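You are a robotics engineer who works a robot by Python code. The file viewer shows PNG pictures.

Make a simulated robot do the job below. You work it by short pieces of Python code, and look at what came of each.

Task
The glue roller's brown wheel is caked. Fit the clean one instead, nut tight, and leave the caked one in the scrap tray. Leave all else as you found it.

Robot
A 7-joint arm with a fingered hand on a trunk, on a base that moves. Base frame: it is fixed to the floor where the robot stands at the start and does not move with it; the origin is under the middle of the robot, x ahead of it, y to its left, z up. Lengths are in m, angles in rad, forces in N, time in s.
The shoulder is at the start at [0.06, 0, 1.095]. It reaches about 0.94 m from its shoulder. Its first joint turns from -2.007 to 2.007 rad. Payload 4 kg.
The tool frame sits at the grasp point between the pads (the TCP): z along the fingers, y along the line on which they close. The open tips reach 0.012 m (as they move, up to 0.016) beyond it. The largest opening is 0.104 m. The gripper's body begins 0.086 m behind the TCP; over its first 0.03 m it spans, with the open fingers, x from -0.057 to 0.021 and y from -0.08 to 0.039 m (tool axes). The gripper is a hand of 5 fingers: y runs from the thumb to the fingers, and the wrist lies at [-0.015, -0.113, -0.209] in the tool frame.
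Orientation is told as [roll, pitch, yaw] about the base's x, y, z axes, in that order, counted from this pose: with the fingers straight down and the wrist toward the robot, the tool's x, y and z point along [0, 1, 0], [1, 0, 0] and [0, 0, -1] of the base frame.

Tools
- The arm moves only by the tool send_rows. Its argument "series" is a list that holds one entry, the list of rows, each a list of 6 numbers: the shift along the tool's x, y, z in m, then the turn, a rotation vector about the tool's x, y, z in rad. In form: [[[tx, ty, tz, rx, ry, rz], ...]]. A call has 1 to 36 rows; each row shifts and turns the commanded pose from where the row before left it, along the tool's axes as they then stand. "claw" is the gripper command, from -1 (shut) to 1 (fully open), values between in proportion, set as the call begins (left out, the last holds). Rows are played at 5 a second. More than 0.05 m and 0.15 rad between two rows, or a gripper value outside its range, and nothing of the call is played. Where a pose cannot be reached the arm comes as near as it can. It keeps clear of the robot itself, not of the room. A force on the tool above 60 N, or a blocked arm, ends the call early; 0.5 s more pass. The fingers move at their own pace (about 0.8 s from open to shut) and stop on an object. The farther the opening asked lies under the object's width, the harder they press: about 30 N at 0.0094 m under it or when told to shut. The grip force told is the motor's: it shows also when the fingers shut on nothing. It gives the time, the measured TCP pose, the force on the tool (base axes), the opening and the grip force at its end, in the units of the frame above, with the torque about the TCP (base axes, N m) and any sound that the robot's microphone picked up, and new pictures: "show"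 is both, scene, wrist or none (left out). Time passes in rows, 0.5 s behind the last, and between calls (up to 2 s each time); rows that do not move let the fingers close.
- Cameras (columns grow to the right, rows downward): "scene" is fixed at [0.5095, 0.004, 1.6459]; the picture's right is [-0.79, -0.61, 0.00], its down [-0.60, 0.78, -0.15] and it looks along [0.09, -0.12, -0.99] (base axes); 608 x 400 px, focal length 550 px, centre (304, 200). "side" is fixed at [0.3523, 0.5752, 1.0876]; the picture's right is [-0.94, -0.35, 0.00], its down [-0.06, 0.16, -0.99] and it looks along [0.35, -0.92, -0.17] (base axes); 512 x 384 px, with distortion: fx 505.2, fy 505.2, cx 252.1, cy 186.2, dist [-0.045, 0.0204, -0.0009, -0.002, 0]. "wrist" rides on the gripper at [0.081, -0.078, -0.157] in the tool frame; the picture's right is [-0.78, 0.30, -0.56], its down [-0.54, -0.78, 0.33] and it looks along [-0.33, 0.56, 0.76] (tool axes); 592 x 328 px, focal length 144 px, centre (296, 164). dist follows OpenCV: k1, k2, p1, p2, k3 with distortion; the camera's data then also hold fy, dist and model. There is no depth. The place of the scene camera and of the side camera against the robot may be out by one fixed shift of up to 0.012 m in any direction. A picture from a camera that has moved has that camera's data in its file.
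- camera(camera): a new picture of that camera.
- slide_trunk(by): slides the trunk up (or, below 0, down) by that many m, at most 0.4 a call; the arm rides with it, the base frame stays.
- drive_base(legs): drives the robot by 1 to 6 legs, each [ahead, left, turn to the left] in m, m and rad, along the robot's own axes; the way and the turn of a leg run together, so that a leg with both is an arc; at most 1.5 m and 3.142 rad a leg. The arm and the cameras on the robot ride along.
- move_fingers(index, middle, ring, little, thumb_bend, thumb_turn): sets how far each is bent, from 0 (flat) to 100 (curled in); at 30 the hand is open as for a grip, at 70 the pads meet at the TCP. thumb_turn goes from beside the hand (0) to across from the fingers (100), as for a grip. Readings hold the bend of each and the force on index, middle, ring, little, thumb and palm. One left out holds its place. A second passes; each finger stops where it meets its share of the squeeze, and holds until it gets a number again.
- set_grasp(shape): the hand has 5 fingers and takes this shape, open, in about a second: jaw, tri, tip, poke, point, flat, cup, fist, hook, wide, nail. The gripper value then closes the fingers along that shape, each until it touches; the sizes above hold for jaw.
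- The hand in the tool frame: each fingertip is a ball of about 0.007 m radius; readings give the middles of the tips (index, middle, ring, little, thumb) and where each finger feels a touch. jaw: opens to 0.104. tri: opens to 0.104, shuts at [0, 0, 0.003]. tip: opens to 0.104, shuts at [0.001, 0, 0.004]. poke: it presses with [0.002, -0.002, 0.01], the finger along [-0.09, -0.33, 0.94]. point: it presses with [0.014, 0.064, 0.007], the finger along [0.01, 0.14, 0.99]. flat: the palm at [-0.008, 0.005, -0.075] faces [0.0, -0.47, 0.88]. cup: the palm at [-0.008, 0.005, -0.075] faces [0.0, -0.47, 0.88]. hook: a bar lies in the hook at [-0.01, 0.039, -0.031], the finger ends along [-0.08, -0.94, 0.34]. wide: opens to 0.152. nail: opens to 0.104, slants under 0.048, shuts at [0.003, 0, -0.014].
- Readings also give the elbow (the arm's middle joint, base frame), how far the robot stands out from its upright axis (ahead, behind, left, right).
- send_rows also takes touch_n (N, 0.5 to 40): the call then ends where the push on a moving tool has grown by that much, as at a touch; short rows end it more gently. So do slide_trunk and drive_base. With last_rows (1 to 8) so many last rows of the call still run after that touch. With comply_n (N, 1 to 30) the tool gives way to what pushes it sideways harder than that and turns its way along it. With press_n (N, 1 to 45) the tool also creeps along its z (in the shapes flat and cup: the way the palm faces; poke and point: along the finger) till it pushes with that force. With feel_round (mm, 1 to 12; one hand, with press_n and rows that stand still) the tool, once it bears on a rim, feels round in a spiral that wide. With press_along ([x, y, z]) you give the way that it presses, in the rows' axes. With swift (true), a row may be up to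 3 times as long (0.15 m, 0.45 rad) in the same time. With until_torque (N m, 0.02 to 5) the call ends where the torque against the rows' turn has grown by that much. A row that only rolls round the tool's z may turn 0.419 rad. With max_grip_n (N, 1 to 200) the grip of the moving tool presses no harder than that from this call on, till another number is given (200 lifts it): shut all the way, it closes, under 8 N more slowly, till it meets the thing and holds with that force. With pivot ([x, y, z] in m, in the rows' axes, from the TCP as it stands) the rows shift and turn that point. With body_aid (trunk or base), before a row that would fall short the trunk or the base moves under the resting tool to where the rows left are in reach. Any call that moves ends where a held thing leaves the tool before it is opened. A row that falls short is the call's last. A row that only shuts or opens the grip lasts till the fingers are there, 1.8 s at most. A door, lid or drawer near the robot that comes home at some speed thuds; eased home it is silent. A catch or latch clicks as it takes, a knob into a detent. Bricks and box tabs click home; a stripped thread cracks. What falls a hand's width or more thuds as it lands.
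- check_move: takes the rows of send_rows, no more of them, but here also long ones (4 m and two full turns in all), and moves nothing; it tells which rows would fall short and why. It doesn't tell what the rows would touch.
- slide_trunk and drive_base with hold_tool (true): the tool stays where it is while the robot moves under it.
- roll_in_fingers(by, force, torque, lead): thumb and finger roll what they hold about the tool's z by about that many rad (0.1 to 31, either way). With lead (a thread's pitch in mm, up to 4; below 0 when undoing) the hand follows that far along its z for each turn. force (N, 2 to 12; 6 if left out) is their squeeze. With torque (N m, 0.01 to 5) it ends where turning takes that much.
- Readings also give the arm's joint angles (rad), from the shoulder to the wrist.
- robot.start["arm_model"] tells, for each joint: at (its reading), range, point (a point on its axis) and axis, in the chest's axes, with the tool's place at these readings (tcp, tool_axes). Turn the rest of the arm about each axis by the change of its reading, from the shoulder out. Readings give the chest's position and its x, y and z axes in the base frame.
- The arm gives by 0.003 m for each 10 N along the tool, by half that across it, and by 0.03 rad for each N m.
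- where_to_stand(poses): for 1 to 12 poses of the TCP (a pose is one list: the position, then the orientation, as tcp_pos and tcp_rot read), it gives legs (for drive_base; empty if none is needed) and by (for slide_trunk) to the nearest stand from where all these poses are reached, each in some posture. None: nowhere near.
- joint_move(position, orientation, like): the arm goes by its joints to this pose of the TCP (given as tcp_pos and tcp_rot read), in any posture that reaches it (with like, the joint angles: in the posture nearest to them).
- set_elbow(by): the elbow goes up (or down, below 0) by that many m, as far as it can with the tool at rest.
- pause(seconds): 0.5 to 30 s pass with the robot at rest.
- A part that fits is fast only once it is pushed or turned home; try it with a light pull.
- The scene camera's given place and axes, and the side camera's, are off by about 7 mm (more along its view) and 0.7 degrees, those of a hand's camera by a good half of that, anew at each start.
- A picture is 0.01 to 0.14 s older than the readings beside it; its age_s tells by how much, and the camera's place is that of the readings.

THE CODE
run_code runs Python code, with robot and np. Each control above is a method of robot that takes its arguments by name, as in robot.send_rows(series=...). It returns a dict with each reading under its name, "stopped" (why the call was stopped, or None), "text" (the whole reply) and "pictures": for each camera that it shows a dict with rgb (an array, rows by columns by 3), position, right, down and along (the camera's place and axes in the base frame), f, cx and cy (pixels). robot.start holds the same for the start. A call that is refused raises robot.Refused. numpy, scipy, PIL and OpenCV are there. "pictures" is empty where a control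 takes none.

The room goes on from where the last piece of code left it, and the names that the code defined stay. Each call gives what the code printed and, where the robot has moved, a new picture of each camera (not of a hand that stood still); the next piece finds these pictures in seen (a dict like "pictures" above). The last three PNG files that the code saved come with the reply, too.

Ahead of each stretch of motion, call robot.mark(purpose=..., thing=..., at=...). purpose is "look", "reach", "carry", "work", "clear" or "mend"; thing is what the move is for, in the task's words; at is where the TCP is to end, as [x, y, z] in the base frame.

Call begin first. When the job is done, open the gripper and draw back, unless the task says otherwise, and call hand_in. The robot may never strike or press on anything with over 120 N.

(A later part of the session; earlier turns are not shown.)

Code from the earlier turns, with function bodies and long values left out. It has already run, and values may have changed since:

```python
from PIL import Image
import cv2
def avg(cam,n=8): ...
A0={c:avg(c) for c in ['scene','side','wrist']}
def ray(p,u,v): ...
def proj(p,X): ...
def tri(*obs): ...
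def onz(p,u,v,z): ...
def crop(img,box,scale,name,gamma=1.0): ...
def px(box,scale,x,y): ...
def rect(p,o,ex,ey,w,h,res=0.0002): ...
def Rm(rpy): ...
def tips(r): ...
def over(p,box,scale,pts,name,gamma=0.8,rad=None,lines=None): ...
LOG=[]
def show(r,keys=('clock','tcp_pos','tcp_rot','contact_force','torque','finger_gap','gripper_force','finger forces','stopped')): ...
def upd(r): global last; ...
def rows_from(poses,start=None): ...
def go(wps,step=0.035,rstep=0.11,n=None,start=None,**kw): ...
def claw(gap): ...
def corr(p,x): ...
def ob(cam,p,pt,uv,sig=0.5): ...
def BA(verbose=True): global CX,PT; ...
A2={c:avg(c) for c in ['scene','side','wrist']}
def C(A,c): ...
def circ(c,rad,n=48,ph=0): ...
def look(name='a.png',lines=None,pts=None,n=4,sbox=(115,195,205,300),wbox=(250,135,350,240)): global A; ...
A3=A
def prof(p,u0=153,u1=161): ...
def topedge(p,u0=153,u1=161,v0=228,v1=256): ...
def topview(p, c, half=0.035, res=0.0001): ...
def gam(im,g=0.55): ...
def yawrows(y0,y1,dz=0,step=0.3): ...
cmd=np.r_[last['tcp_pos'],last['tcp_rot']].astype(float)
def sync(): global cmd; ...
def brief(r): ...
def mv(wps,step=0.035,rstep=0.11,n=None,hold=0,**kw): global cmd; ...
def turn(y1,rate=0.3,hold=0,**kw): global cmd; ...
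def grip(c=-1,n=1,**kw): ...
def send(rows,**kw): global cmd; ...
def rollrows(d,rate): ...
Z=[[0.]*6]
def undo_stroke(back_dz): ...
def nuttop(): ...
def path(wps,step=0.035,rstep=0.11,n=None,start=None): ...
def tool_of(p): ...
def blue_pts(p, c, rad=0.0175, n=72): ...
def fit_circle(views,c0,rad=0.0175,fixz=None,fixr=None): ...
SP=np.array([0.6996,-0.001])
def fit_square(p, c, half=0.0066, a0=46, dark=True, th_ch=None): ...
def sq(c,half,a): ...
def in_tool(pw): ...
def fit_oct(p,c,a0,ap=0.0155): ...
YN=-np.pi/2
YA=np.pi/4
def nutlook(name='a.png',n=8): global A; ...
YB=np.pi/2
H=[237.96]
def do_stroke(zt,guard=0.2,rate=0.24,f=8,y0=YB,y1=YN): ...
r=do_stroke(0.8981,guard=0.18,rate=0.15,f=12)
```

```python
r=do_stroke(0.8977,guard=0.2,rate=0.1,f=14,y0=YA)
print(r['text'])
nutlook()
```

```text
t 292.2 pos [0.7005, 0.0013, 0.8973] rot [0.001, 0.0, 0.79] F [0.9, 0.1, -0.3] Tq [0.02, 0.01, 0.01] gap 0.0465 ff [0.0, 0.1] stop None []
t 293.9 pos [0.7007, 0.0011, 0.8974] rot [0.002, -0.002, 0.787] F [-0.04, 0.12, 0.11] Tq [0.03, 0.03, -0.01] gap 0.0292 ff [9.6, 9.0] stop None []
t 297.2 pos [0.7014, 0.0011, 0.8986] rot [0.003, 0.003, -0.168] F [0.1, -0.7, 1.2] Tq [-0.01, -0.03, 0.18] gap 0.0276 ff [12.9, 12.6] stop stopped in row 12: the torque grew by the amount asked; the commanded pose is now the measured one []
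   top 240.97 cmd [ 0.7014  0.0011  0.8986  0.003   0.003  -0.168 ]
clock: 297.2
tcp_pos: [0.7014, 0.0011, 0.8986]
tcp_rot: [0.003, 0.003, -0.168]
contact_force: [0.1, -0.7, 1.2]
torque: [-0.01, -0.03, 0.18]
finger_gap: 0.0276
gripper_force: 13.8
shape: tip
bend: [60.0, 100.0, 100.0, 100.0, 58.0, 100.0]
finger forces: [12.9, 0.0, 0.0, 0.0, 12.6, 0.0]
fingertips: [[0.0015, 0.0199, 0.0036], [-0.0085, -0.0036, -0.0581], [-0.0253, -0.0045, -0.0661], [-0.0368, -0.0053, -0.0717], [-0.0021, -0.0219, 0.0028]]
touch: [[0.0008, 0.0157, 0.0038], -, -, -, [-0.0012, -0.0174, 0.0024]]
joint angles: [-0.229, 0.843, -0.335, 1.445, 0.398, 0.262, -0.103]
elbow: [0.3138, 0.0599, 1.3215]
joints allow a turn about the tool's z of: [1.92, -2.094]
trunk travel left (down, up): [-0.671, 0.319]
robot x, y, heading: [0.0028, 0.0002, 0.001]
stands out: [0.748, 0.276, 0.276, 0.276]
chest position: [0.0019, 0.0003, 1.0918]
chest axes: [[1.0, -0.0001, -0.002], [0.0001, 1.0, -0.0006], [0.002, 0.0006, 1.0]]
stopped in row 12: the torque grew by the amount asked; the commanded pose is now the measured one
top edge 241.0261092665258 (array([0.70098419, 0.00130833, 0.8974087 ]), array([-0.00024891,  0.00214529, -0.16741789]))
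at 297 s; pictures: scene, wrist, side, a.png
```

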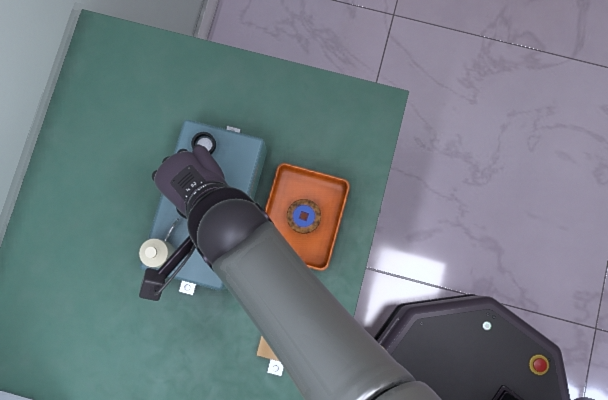

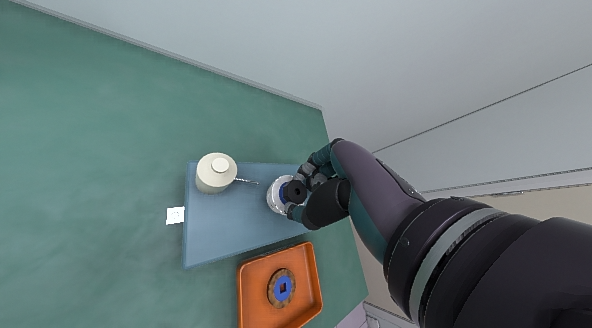

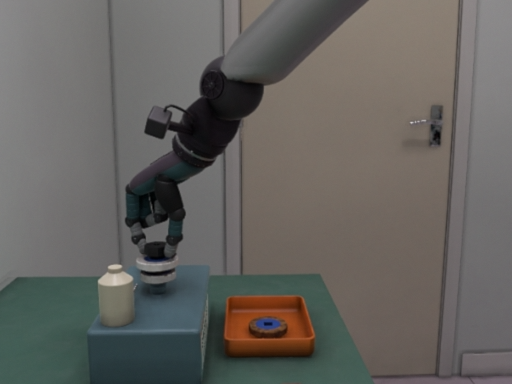

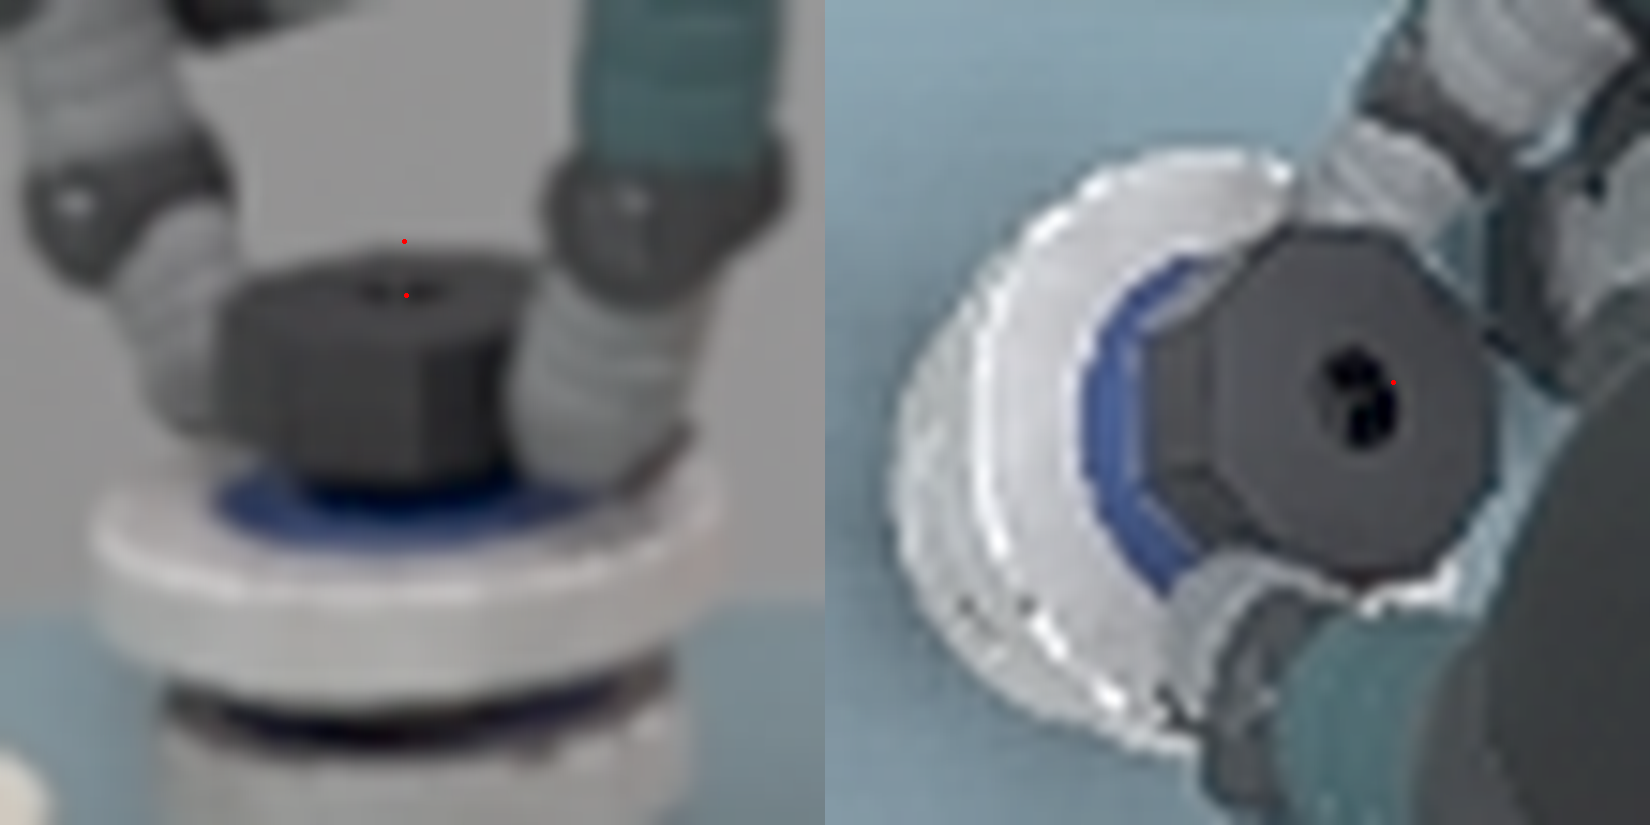

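```python
A21={c:avg(c,10) for c in ['side','wrist']}
def oct_angle(p,c):
    # dominant edge direction of the octagon (8-fold) in the rectified top view
    im=rect(dict(p,rgb=p['f_rgb'].astype(np.float32)),np.array(c)+[0.022,0.022,0],np.array([0,-1.,0]),np.array([-1.,0,0]),0.044,0.044,0.0002)
    g=cv2.GaussianBlur(np.log(im.mean(2).clip(1)+15),(0,0),3.0)
    gy,gx=np.gradient(g); X,Y=-gy,-gx
    yy,xx=np.mgrid[:g.shape[0],:g.shape[1]]; px_,py_=0.022-yy*0.0002,0.022-xx*0.0002; rr=np.hypot(px_,py_)
    m=(rr>0.0125)&(rr<0.0195)&((X*px_+Y*py_)/rr/np.hypot(X,Y).clip(1e-9)>0.85)
    z=np.sum(((X**2+Y**2)*np.exp(8j*np.arctan2(Y,X)))[m]); return round(np.degrees(np.angle(z))/8,1), round(abs(z)/np.sum((X**2+Y**2)[m]),2)
NT=[*SP,0.9006]
print('start',oct_angle(C(A2,'wrist'),NT),oct_angle(C(A3,'wrist'),NT),oct_angle(C(A0,'scene'),NT),'now',oct_angle(C(A21,'wrist'),NT))
Image.fromarray(gam(np.hstack([topview(C(q,'wrist'),NT,0.025,0.0001) for q in (A3,A21)]),0.5)).save('a.png')
a=over(C(A3,'side'),(135,232,180,275),16,None,None,gamma=0.5);b=over(C(A21,'side'),(135,232,180,275),16,None,None,gamma=0.5)
Image.fromarray(np.hstack([np.array(a),np.array(b)])).save('b.png')
r=upd(robot.pause(seconds=0.5)); print(r['torque'],r.get('mean force'))
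```

```text
start (np.float32(-3.3), np.float32(0.25)) (np.float32(2.6), np.float32(0.15)) (np.float32(-1.5), np.float32(0.59)) now (np.float32(11.4), np.float32(0.12))
[0.01, -0.03, 0.22] [-0.39, -0.74, 0.69]
at 298 s; pictures: scene, wrist, side, a.png, b.png
```

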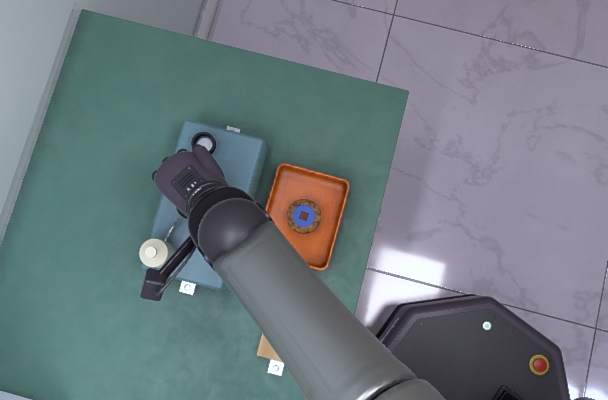

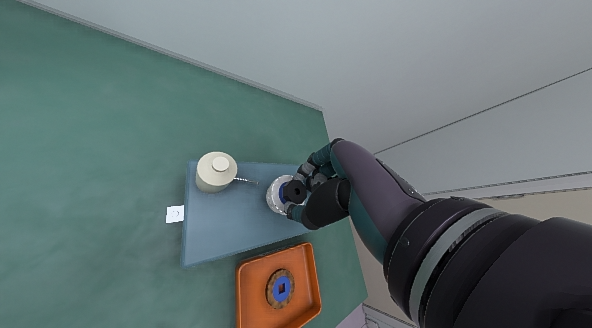

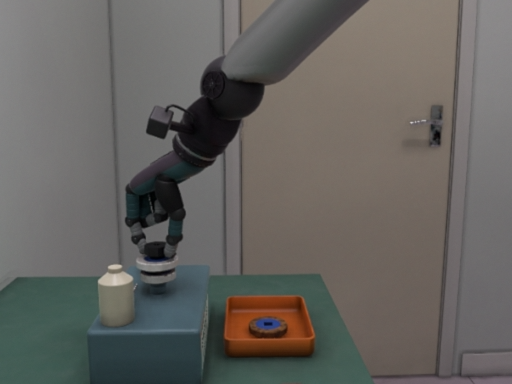

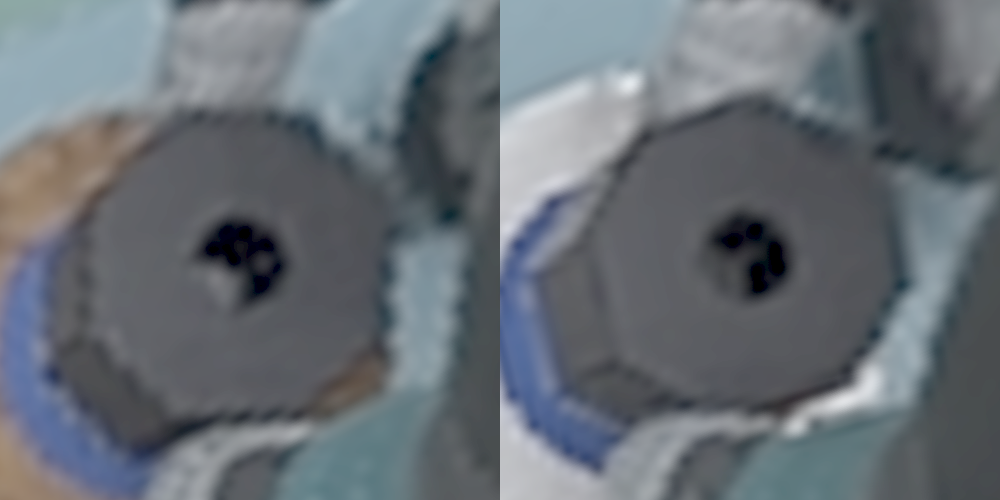

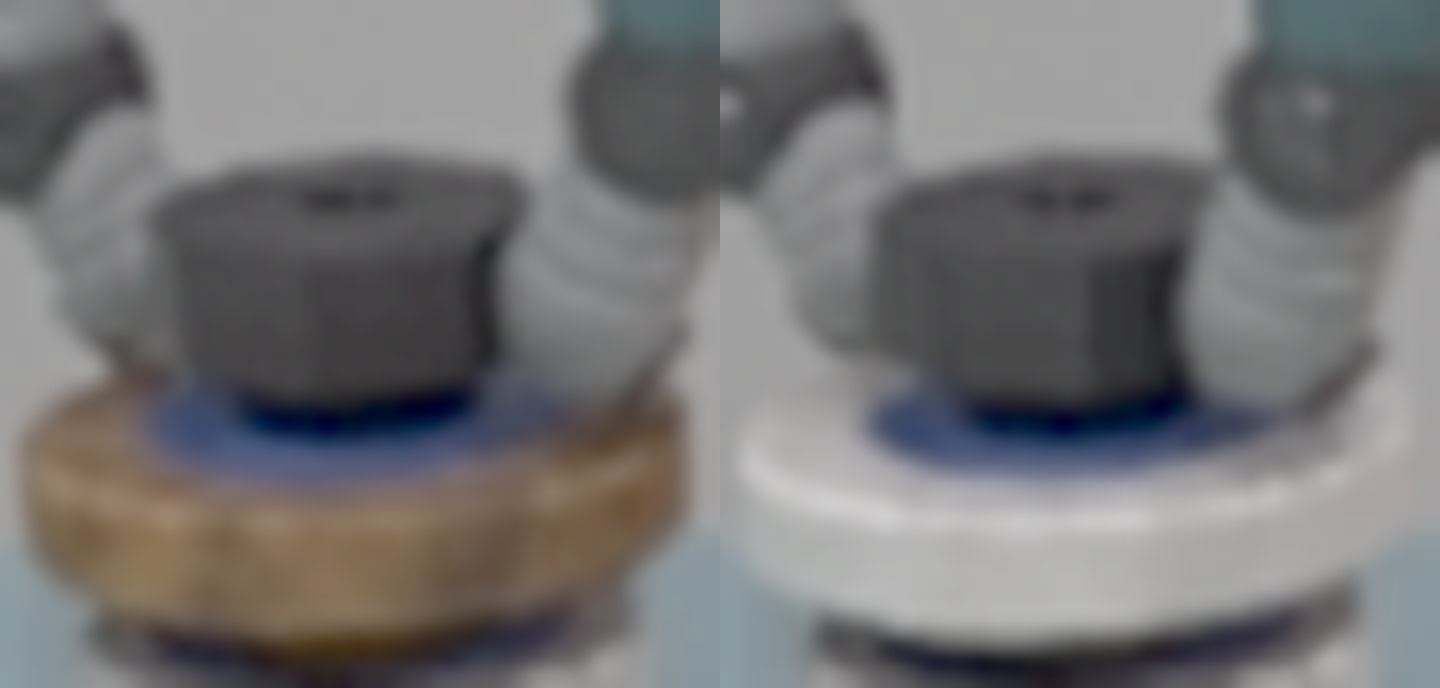

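```python
r=send(Z*2+[[0,0,0,0,0,0.04]]*12,claw=-1,max_grip_n=24,until_torque=0.15)
print(r['text'])
A22={c:avg(c,10) for c in ['side','wrist']}
Image.fromarray(gam(np.hstack([topview(C(q,'wrist'),NT,0.025,0.0001) for q in (A3,A21,A22)]),0.5)).save('a.png')
Image.fromarray(np.hstack([np.array(over(C(q,'side'),(135,232,180,275),12,None,None,gamma=0.5)) for q in (A3,A21,A22)])).save('b.png')
```

```text
t 301.0 pos [0.7014, -0.0012, 0.8993] rot [0.003, -0.001, -0.431] F [-0.2, -1.8, 0.2] Tq [-0.03, -0.01, 0.33] gap 0.0243 ff [24.4, 23.7] stop stopped in row 10: the torque grew by the amount asked; the commanded pose is now the measured one []
clock: 301.0
tcp_pos: [0.7014, -0.0012, 0.8993]
tcp_rot: [0.003, -0.001, -0.431]
contact_force: [-0.2, -1.8, 0.2]
torque: [-0.03, -0.01, 0.33]
finger_gap: 0.0243
gripper_force: 24.0
shape: tip
bend: [60.0, 100.0, 100.0, 100.0, 59.0, 100.0]
finger forces: [24.4, 0.0, 0.0, 0.0, 23.7, 0.0]
fingertips: [[0.0018, 0.0189, 0.0044], [-0.0085, -0.0036, -0.0581], [-0.0253, -0.0045, -0.0661], [-0.0368, -0.0053, -0.0717], [0.0007, -0.0218, 0.0028]]
touch: [[0.0013, 0.0155, 0.0033], -, -, -, [0.0016, -0.0165, 0.003]]
joint angles: [-0.466, 0.932, -0.646, 1.422, 0.435, 0.353, 0.257]
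elbow: [0.3112, 0.1268, 1.2992]
joints allow a turn about the tool's z of: [1.745, -2.269]
trunk travel left (down, up): [-0.671, 0.319]
robot x, y, heading: [0.0028, 0.0002, 0.001]
stands out: [0.747, 0.276, 0.276, 0.276]
chest position: [0.0022, 0.001, 1.0906]
chest axes: [[1.0, 0.0001, -0.002], [-0.0001, 1.0, -0.0008], [0.002, 0.0008, 1.0]]
stopped in row 10: the torque grew by the amount asked; the commanded pose is now the measured one
at 301 s; pictures: scene, wrist, side, a.png, b.png
```

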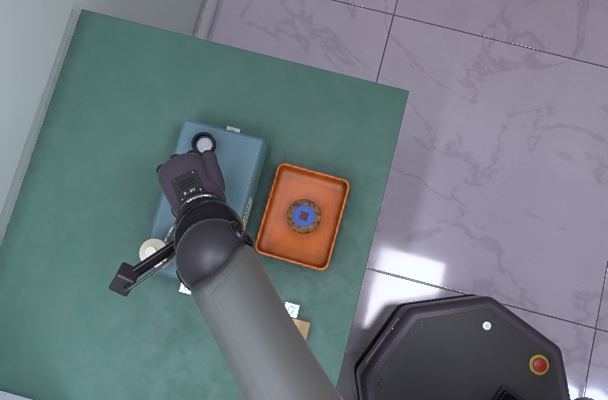

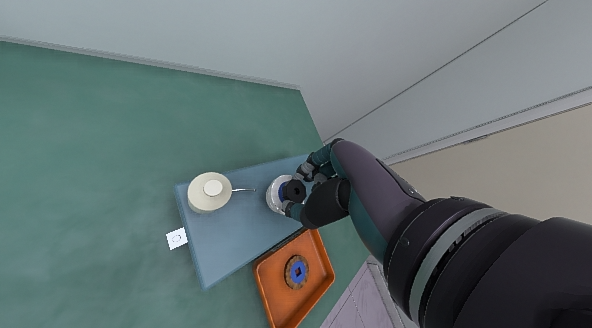

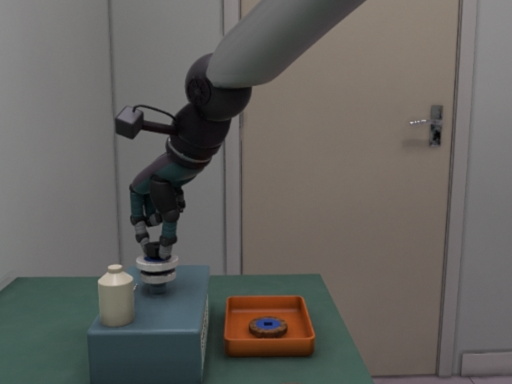

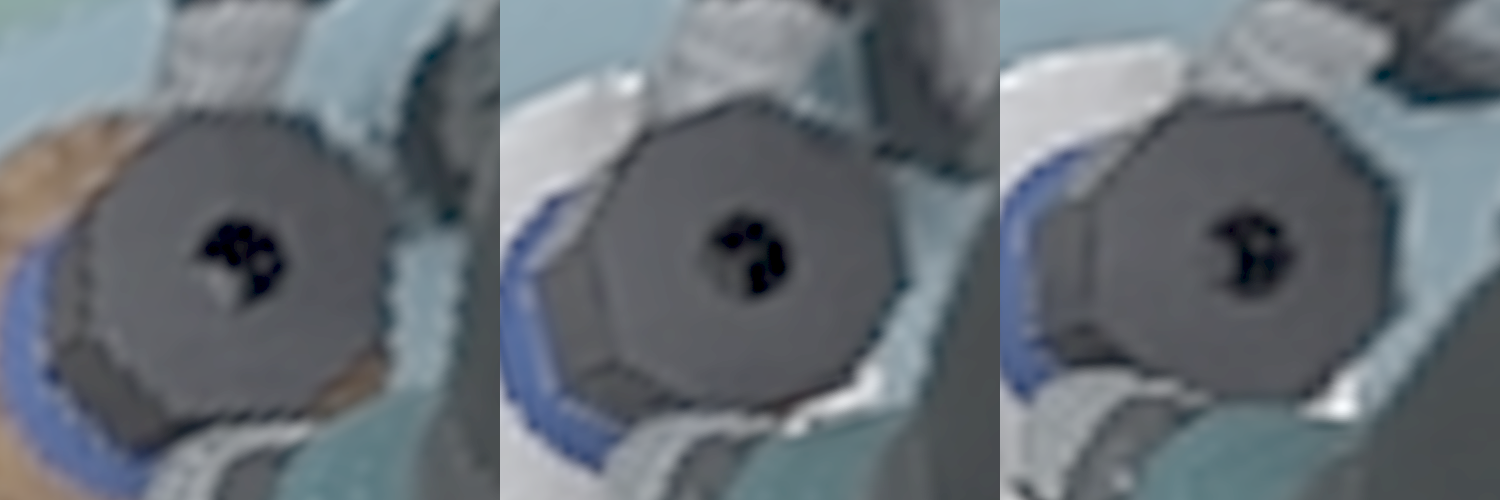

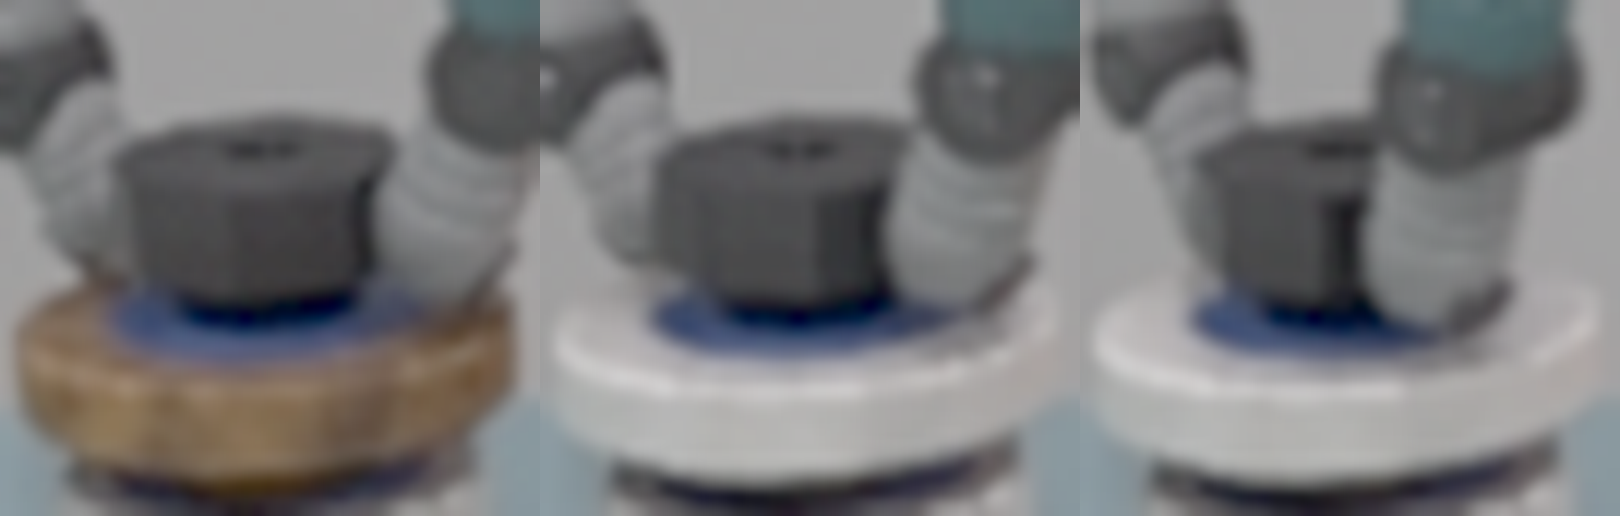

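```python
END=[0.47,-0.13,1.04]
robot.mark(purpose='clear',thing='nut',at=END)
r=send(Z*2+[[0,0,-0.004,0,0,0],[0,0,-0.012,0,0,0],[0,0,-0.018,0,0,0]],claw=claw(0.056))
r=mv([[0.675,-0.012,0.98,0,0,-0.36],[*END,0,0,0]],step=0.035,claw=1)
AF={c:avg(c,10) for c in ['scene','side']}
print(prof(A0['side']).round(0).astype(int)); print(prof(AF['side']).round(0).astype(int)); print(topedge(A0['side']),topedge(AF['side']))
Image.fromarray(np.hstack([np.array(over(C(q,'side'),(130,234,185,298),14,None,None,gamma=0.55)) for q in (A0,AF)])).save('a.png')
Image.fromarray(np.hstack([np.array(over(C(q,'scene'),(125,110,365,390),3,None,None,gamma=1)) for q in (A0,AF)])).save('b.png')
Image.fromarray(gam(np.hstack([topview(C(q,'scene'),NT,0.035,0.0001) for q in (A0,AF)]),0.7)).save('c.png')
print([k for L in LOG for k in L if 'sound' in k or 'hear' in k], [l for L in LOG for l in L['text'].split('\n') if 'sound' in l or 'thud' in l or 'crack' in l or 'click' in l])
```

```text
t 303.5 pos [0.7, 0.0002, 0.9311] rot [0.003, -0.001, -0.44] F [-1.1, -0.3, 0.3] Tq [-0.01, 0.01, -0.03] gap 0.0598 ff [0.0, 0.1] stop None []
t 306.8 pos [0.467, -0.1269, 1.0384] rot [-0.003, 0.0, -0.006] F [-0.1, 0.7, 0.8] Tq [-0.01, 0.03, -0.02] gap 0.0942 ff [0.0, 0.0] stop None []
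[104 105 105 105 104  82  57  46  32  44  51  46  28  20  20  20  19  18
  18  17  11   4   5  20  43  54]
[105 105 105 105 103  81  56  47  32  44  51  47  32  27  27  26  25  24
  24  23  16   6   5  17  40  81]
241.41763863310825 241.40229600264288
[] []
at 309 s; pictures: scene, wrist, side, a.png, b.png, c.png
```

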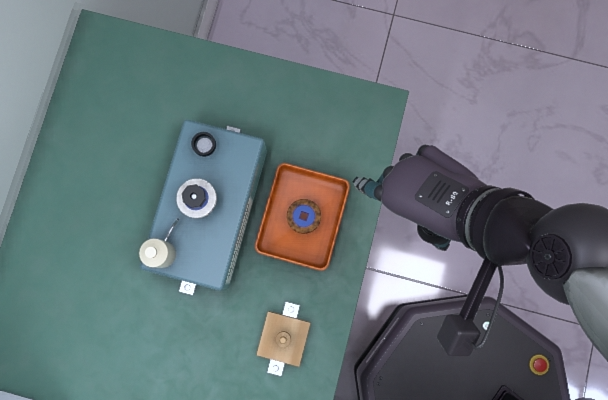

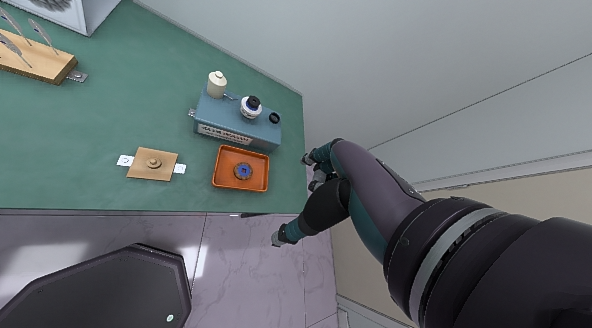

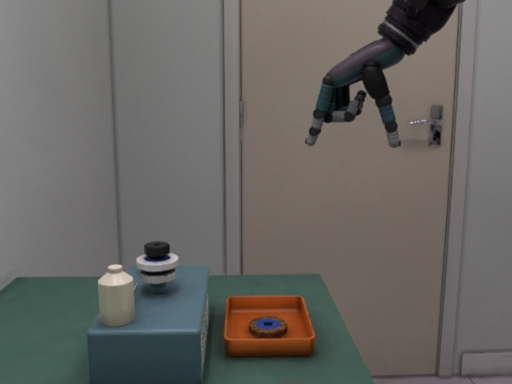

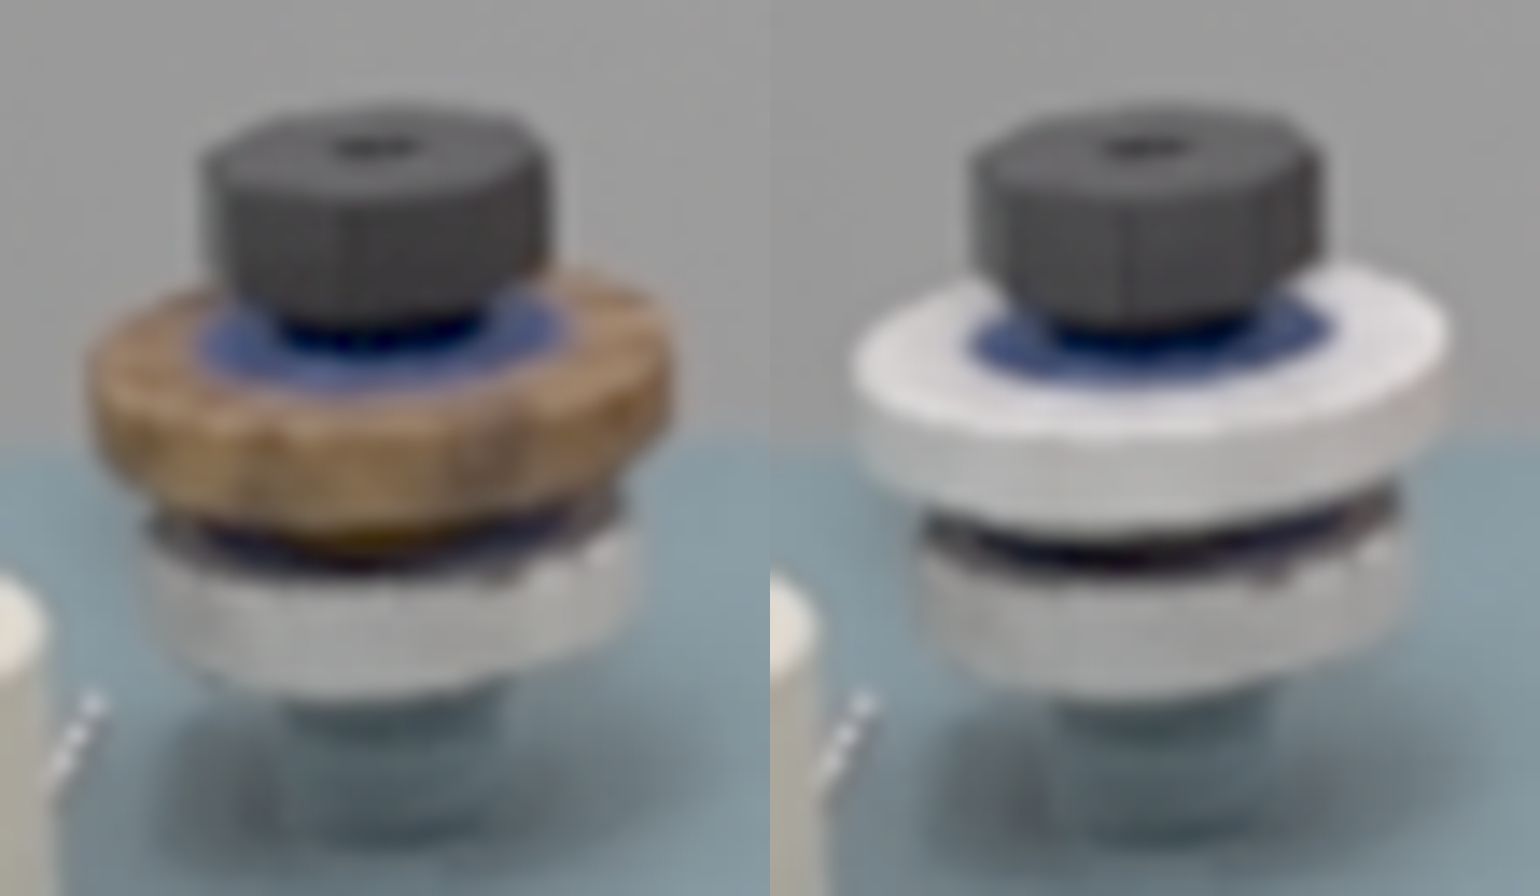

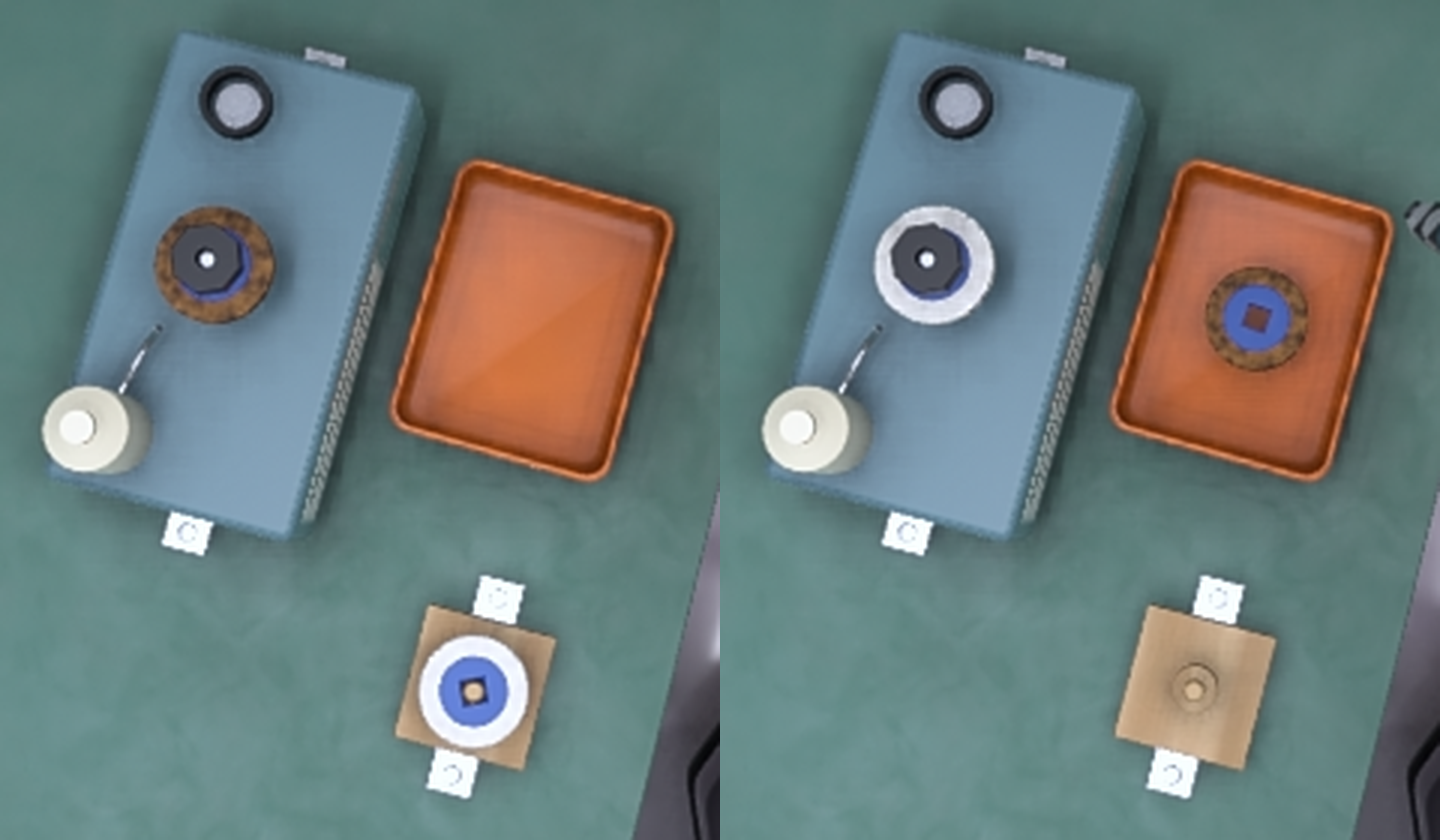

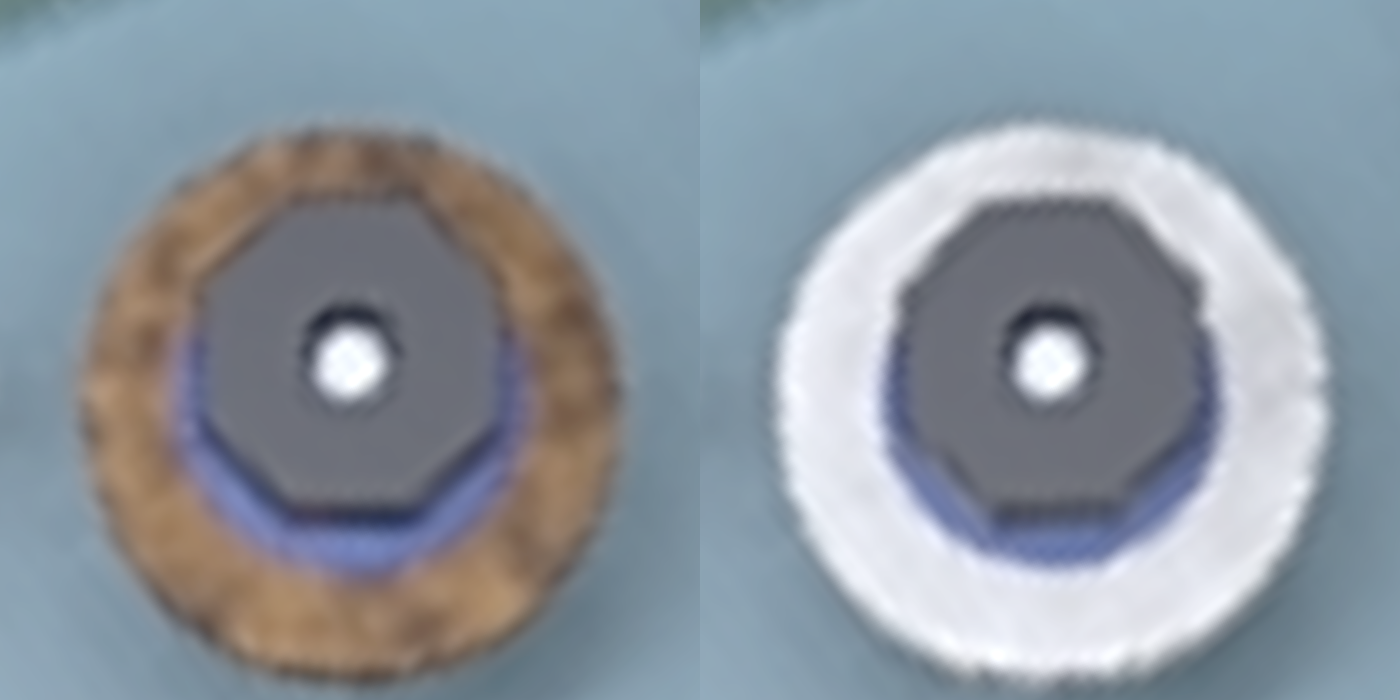

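Request:
hand_in()

```text
Handed in.
```

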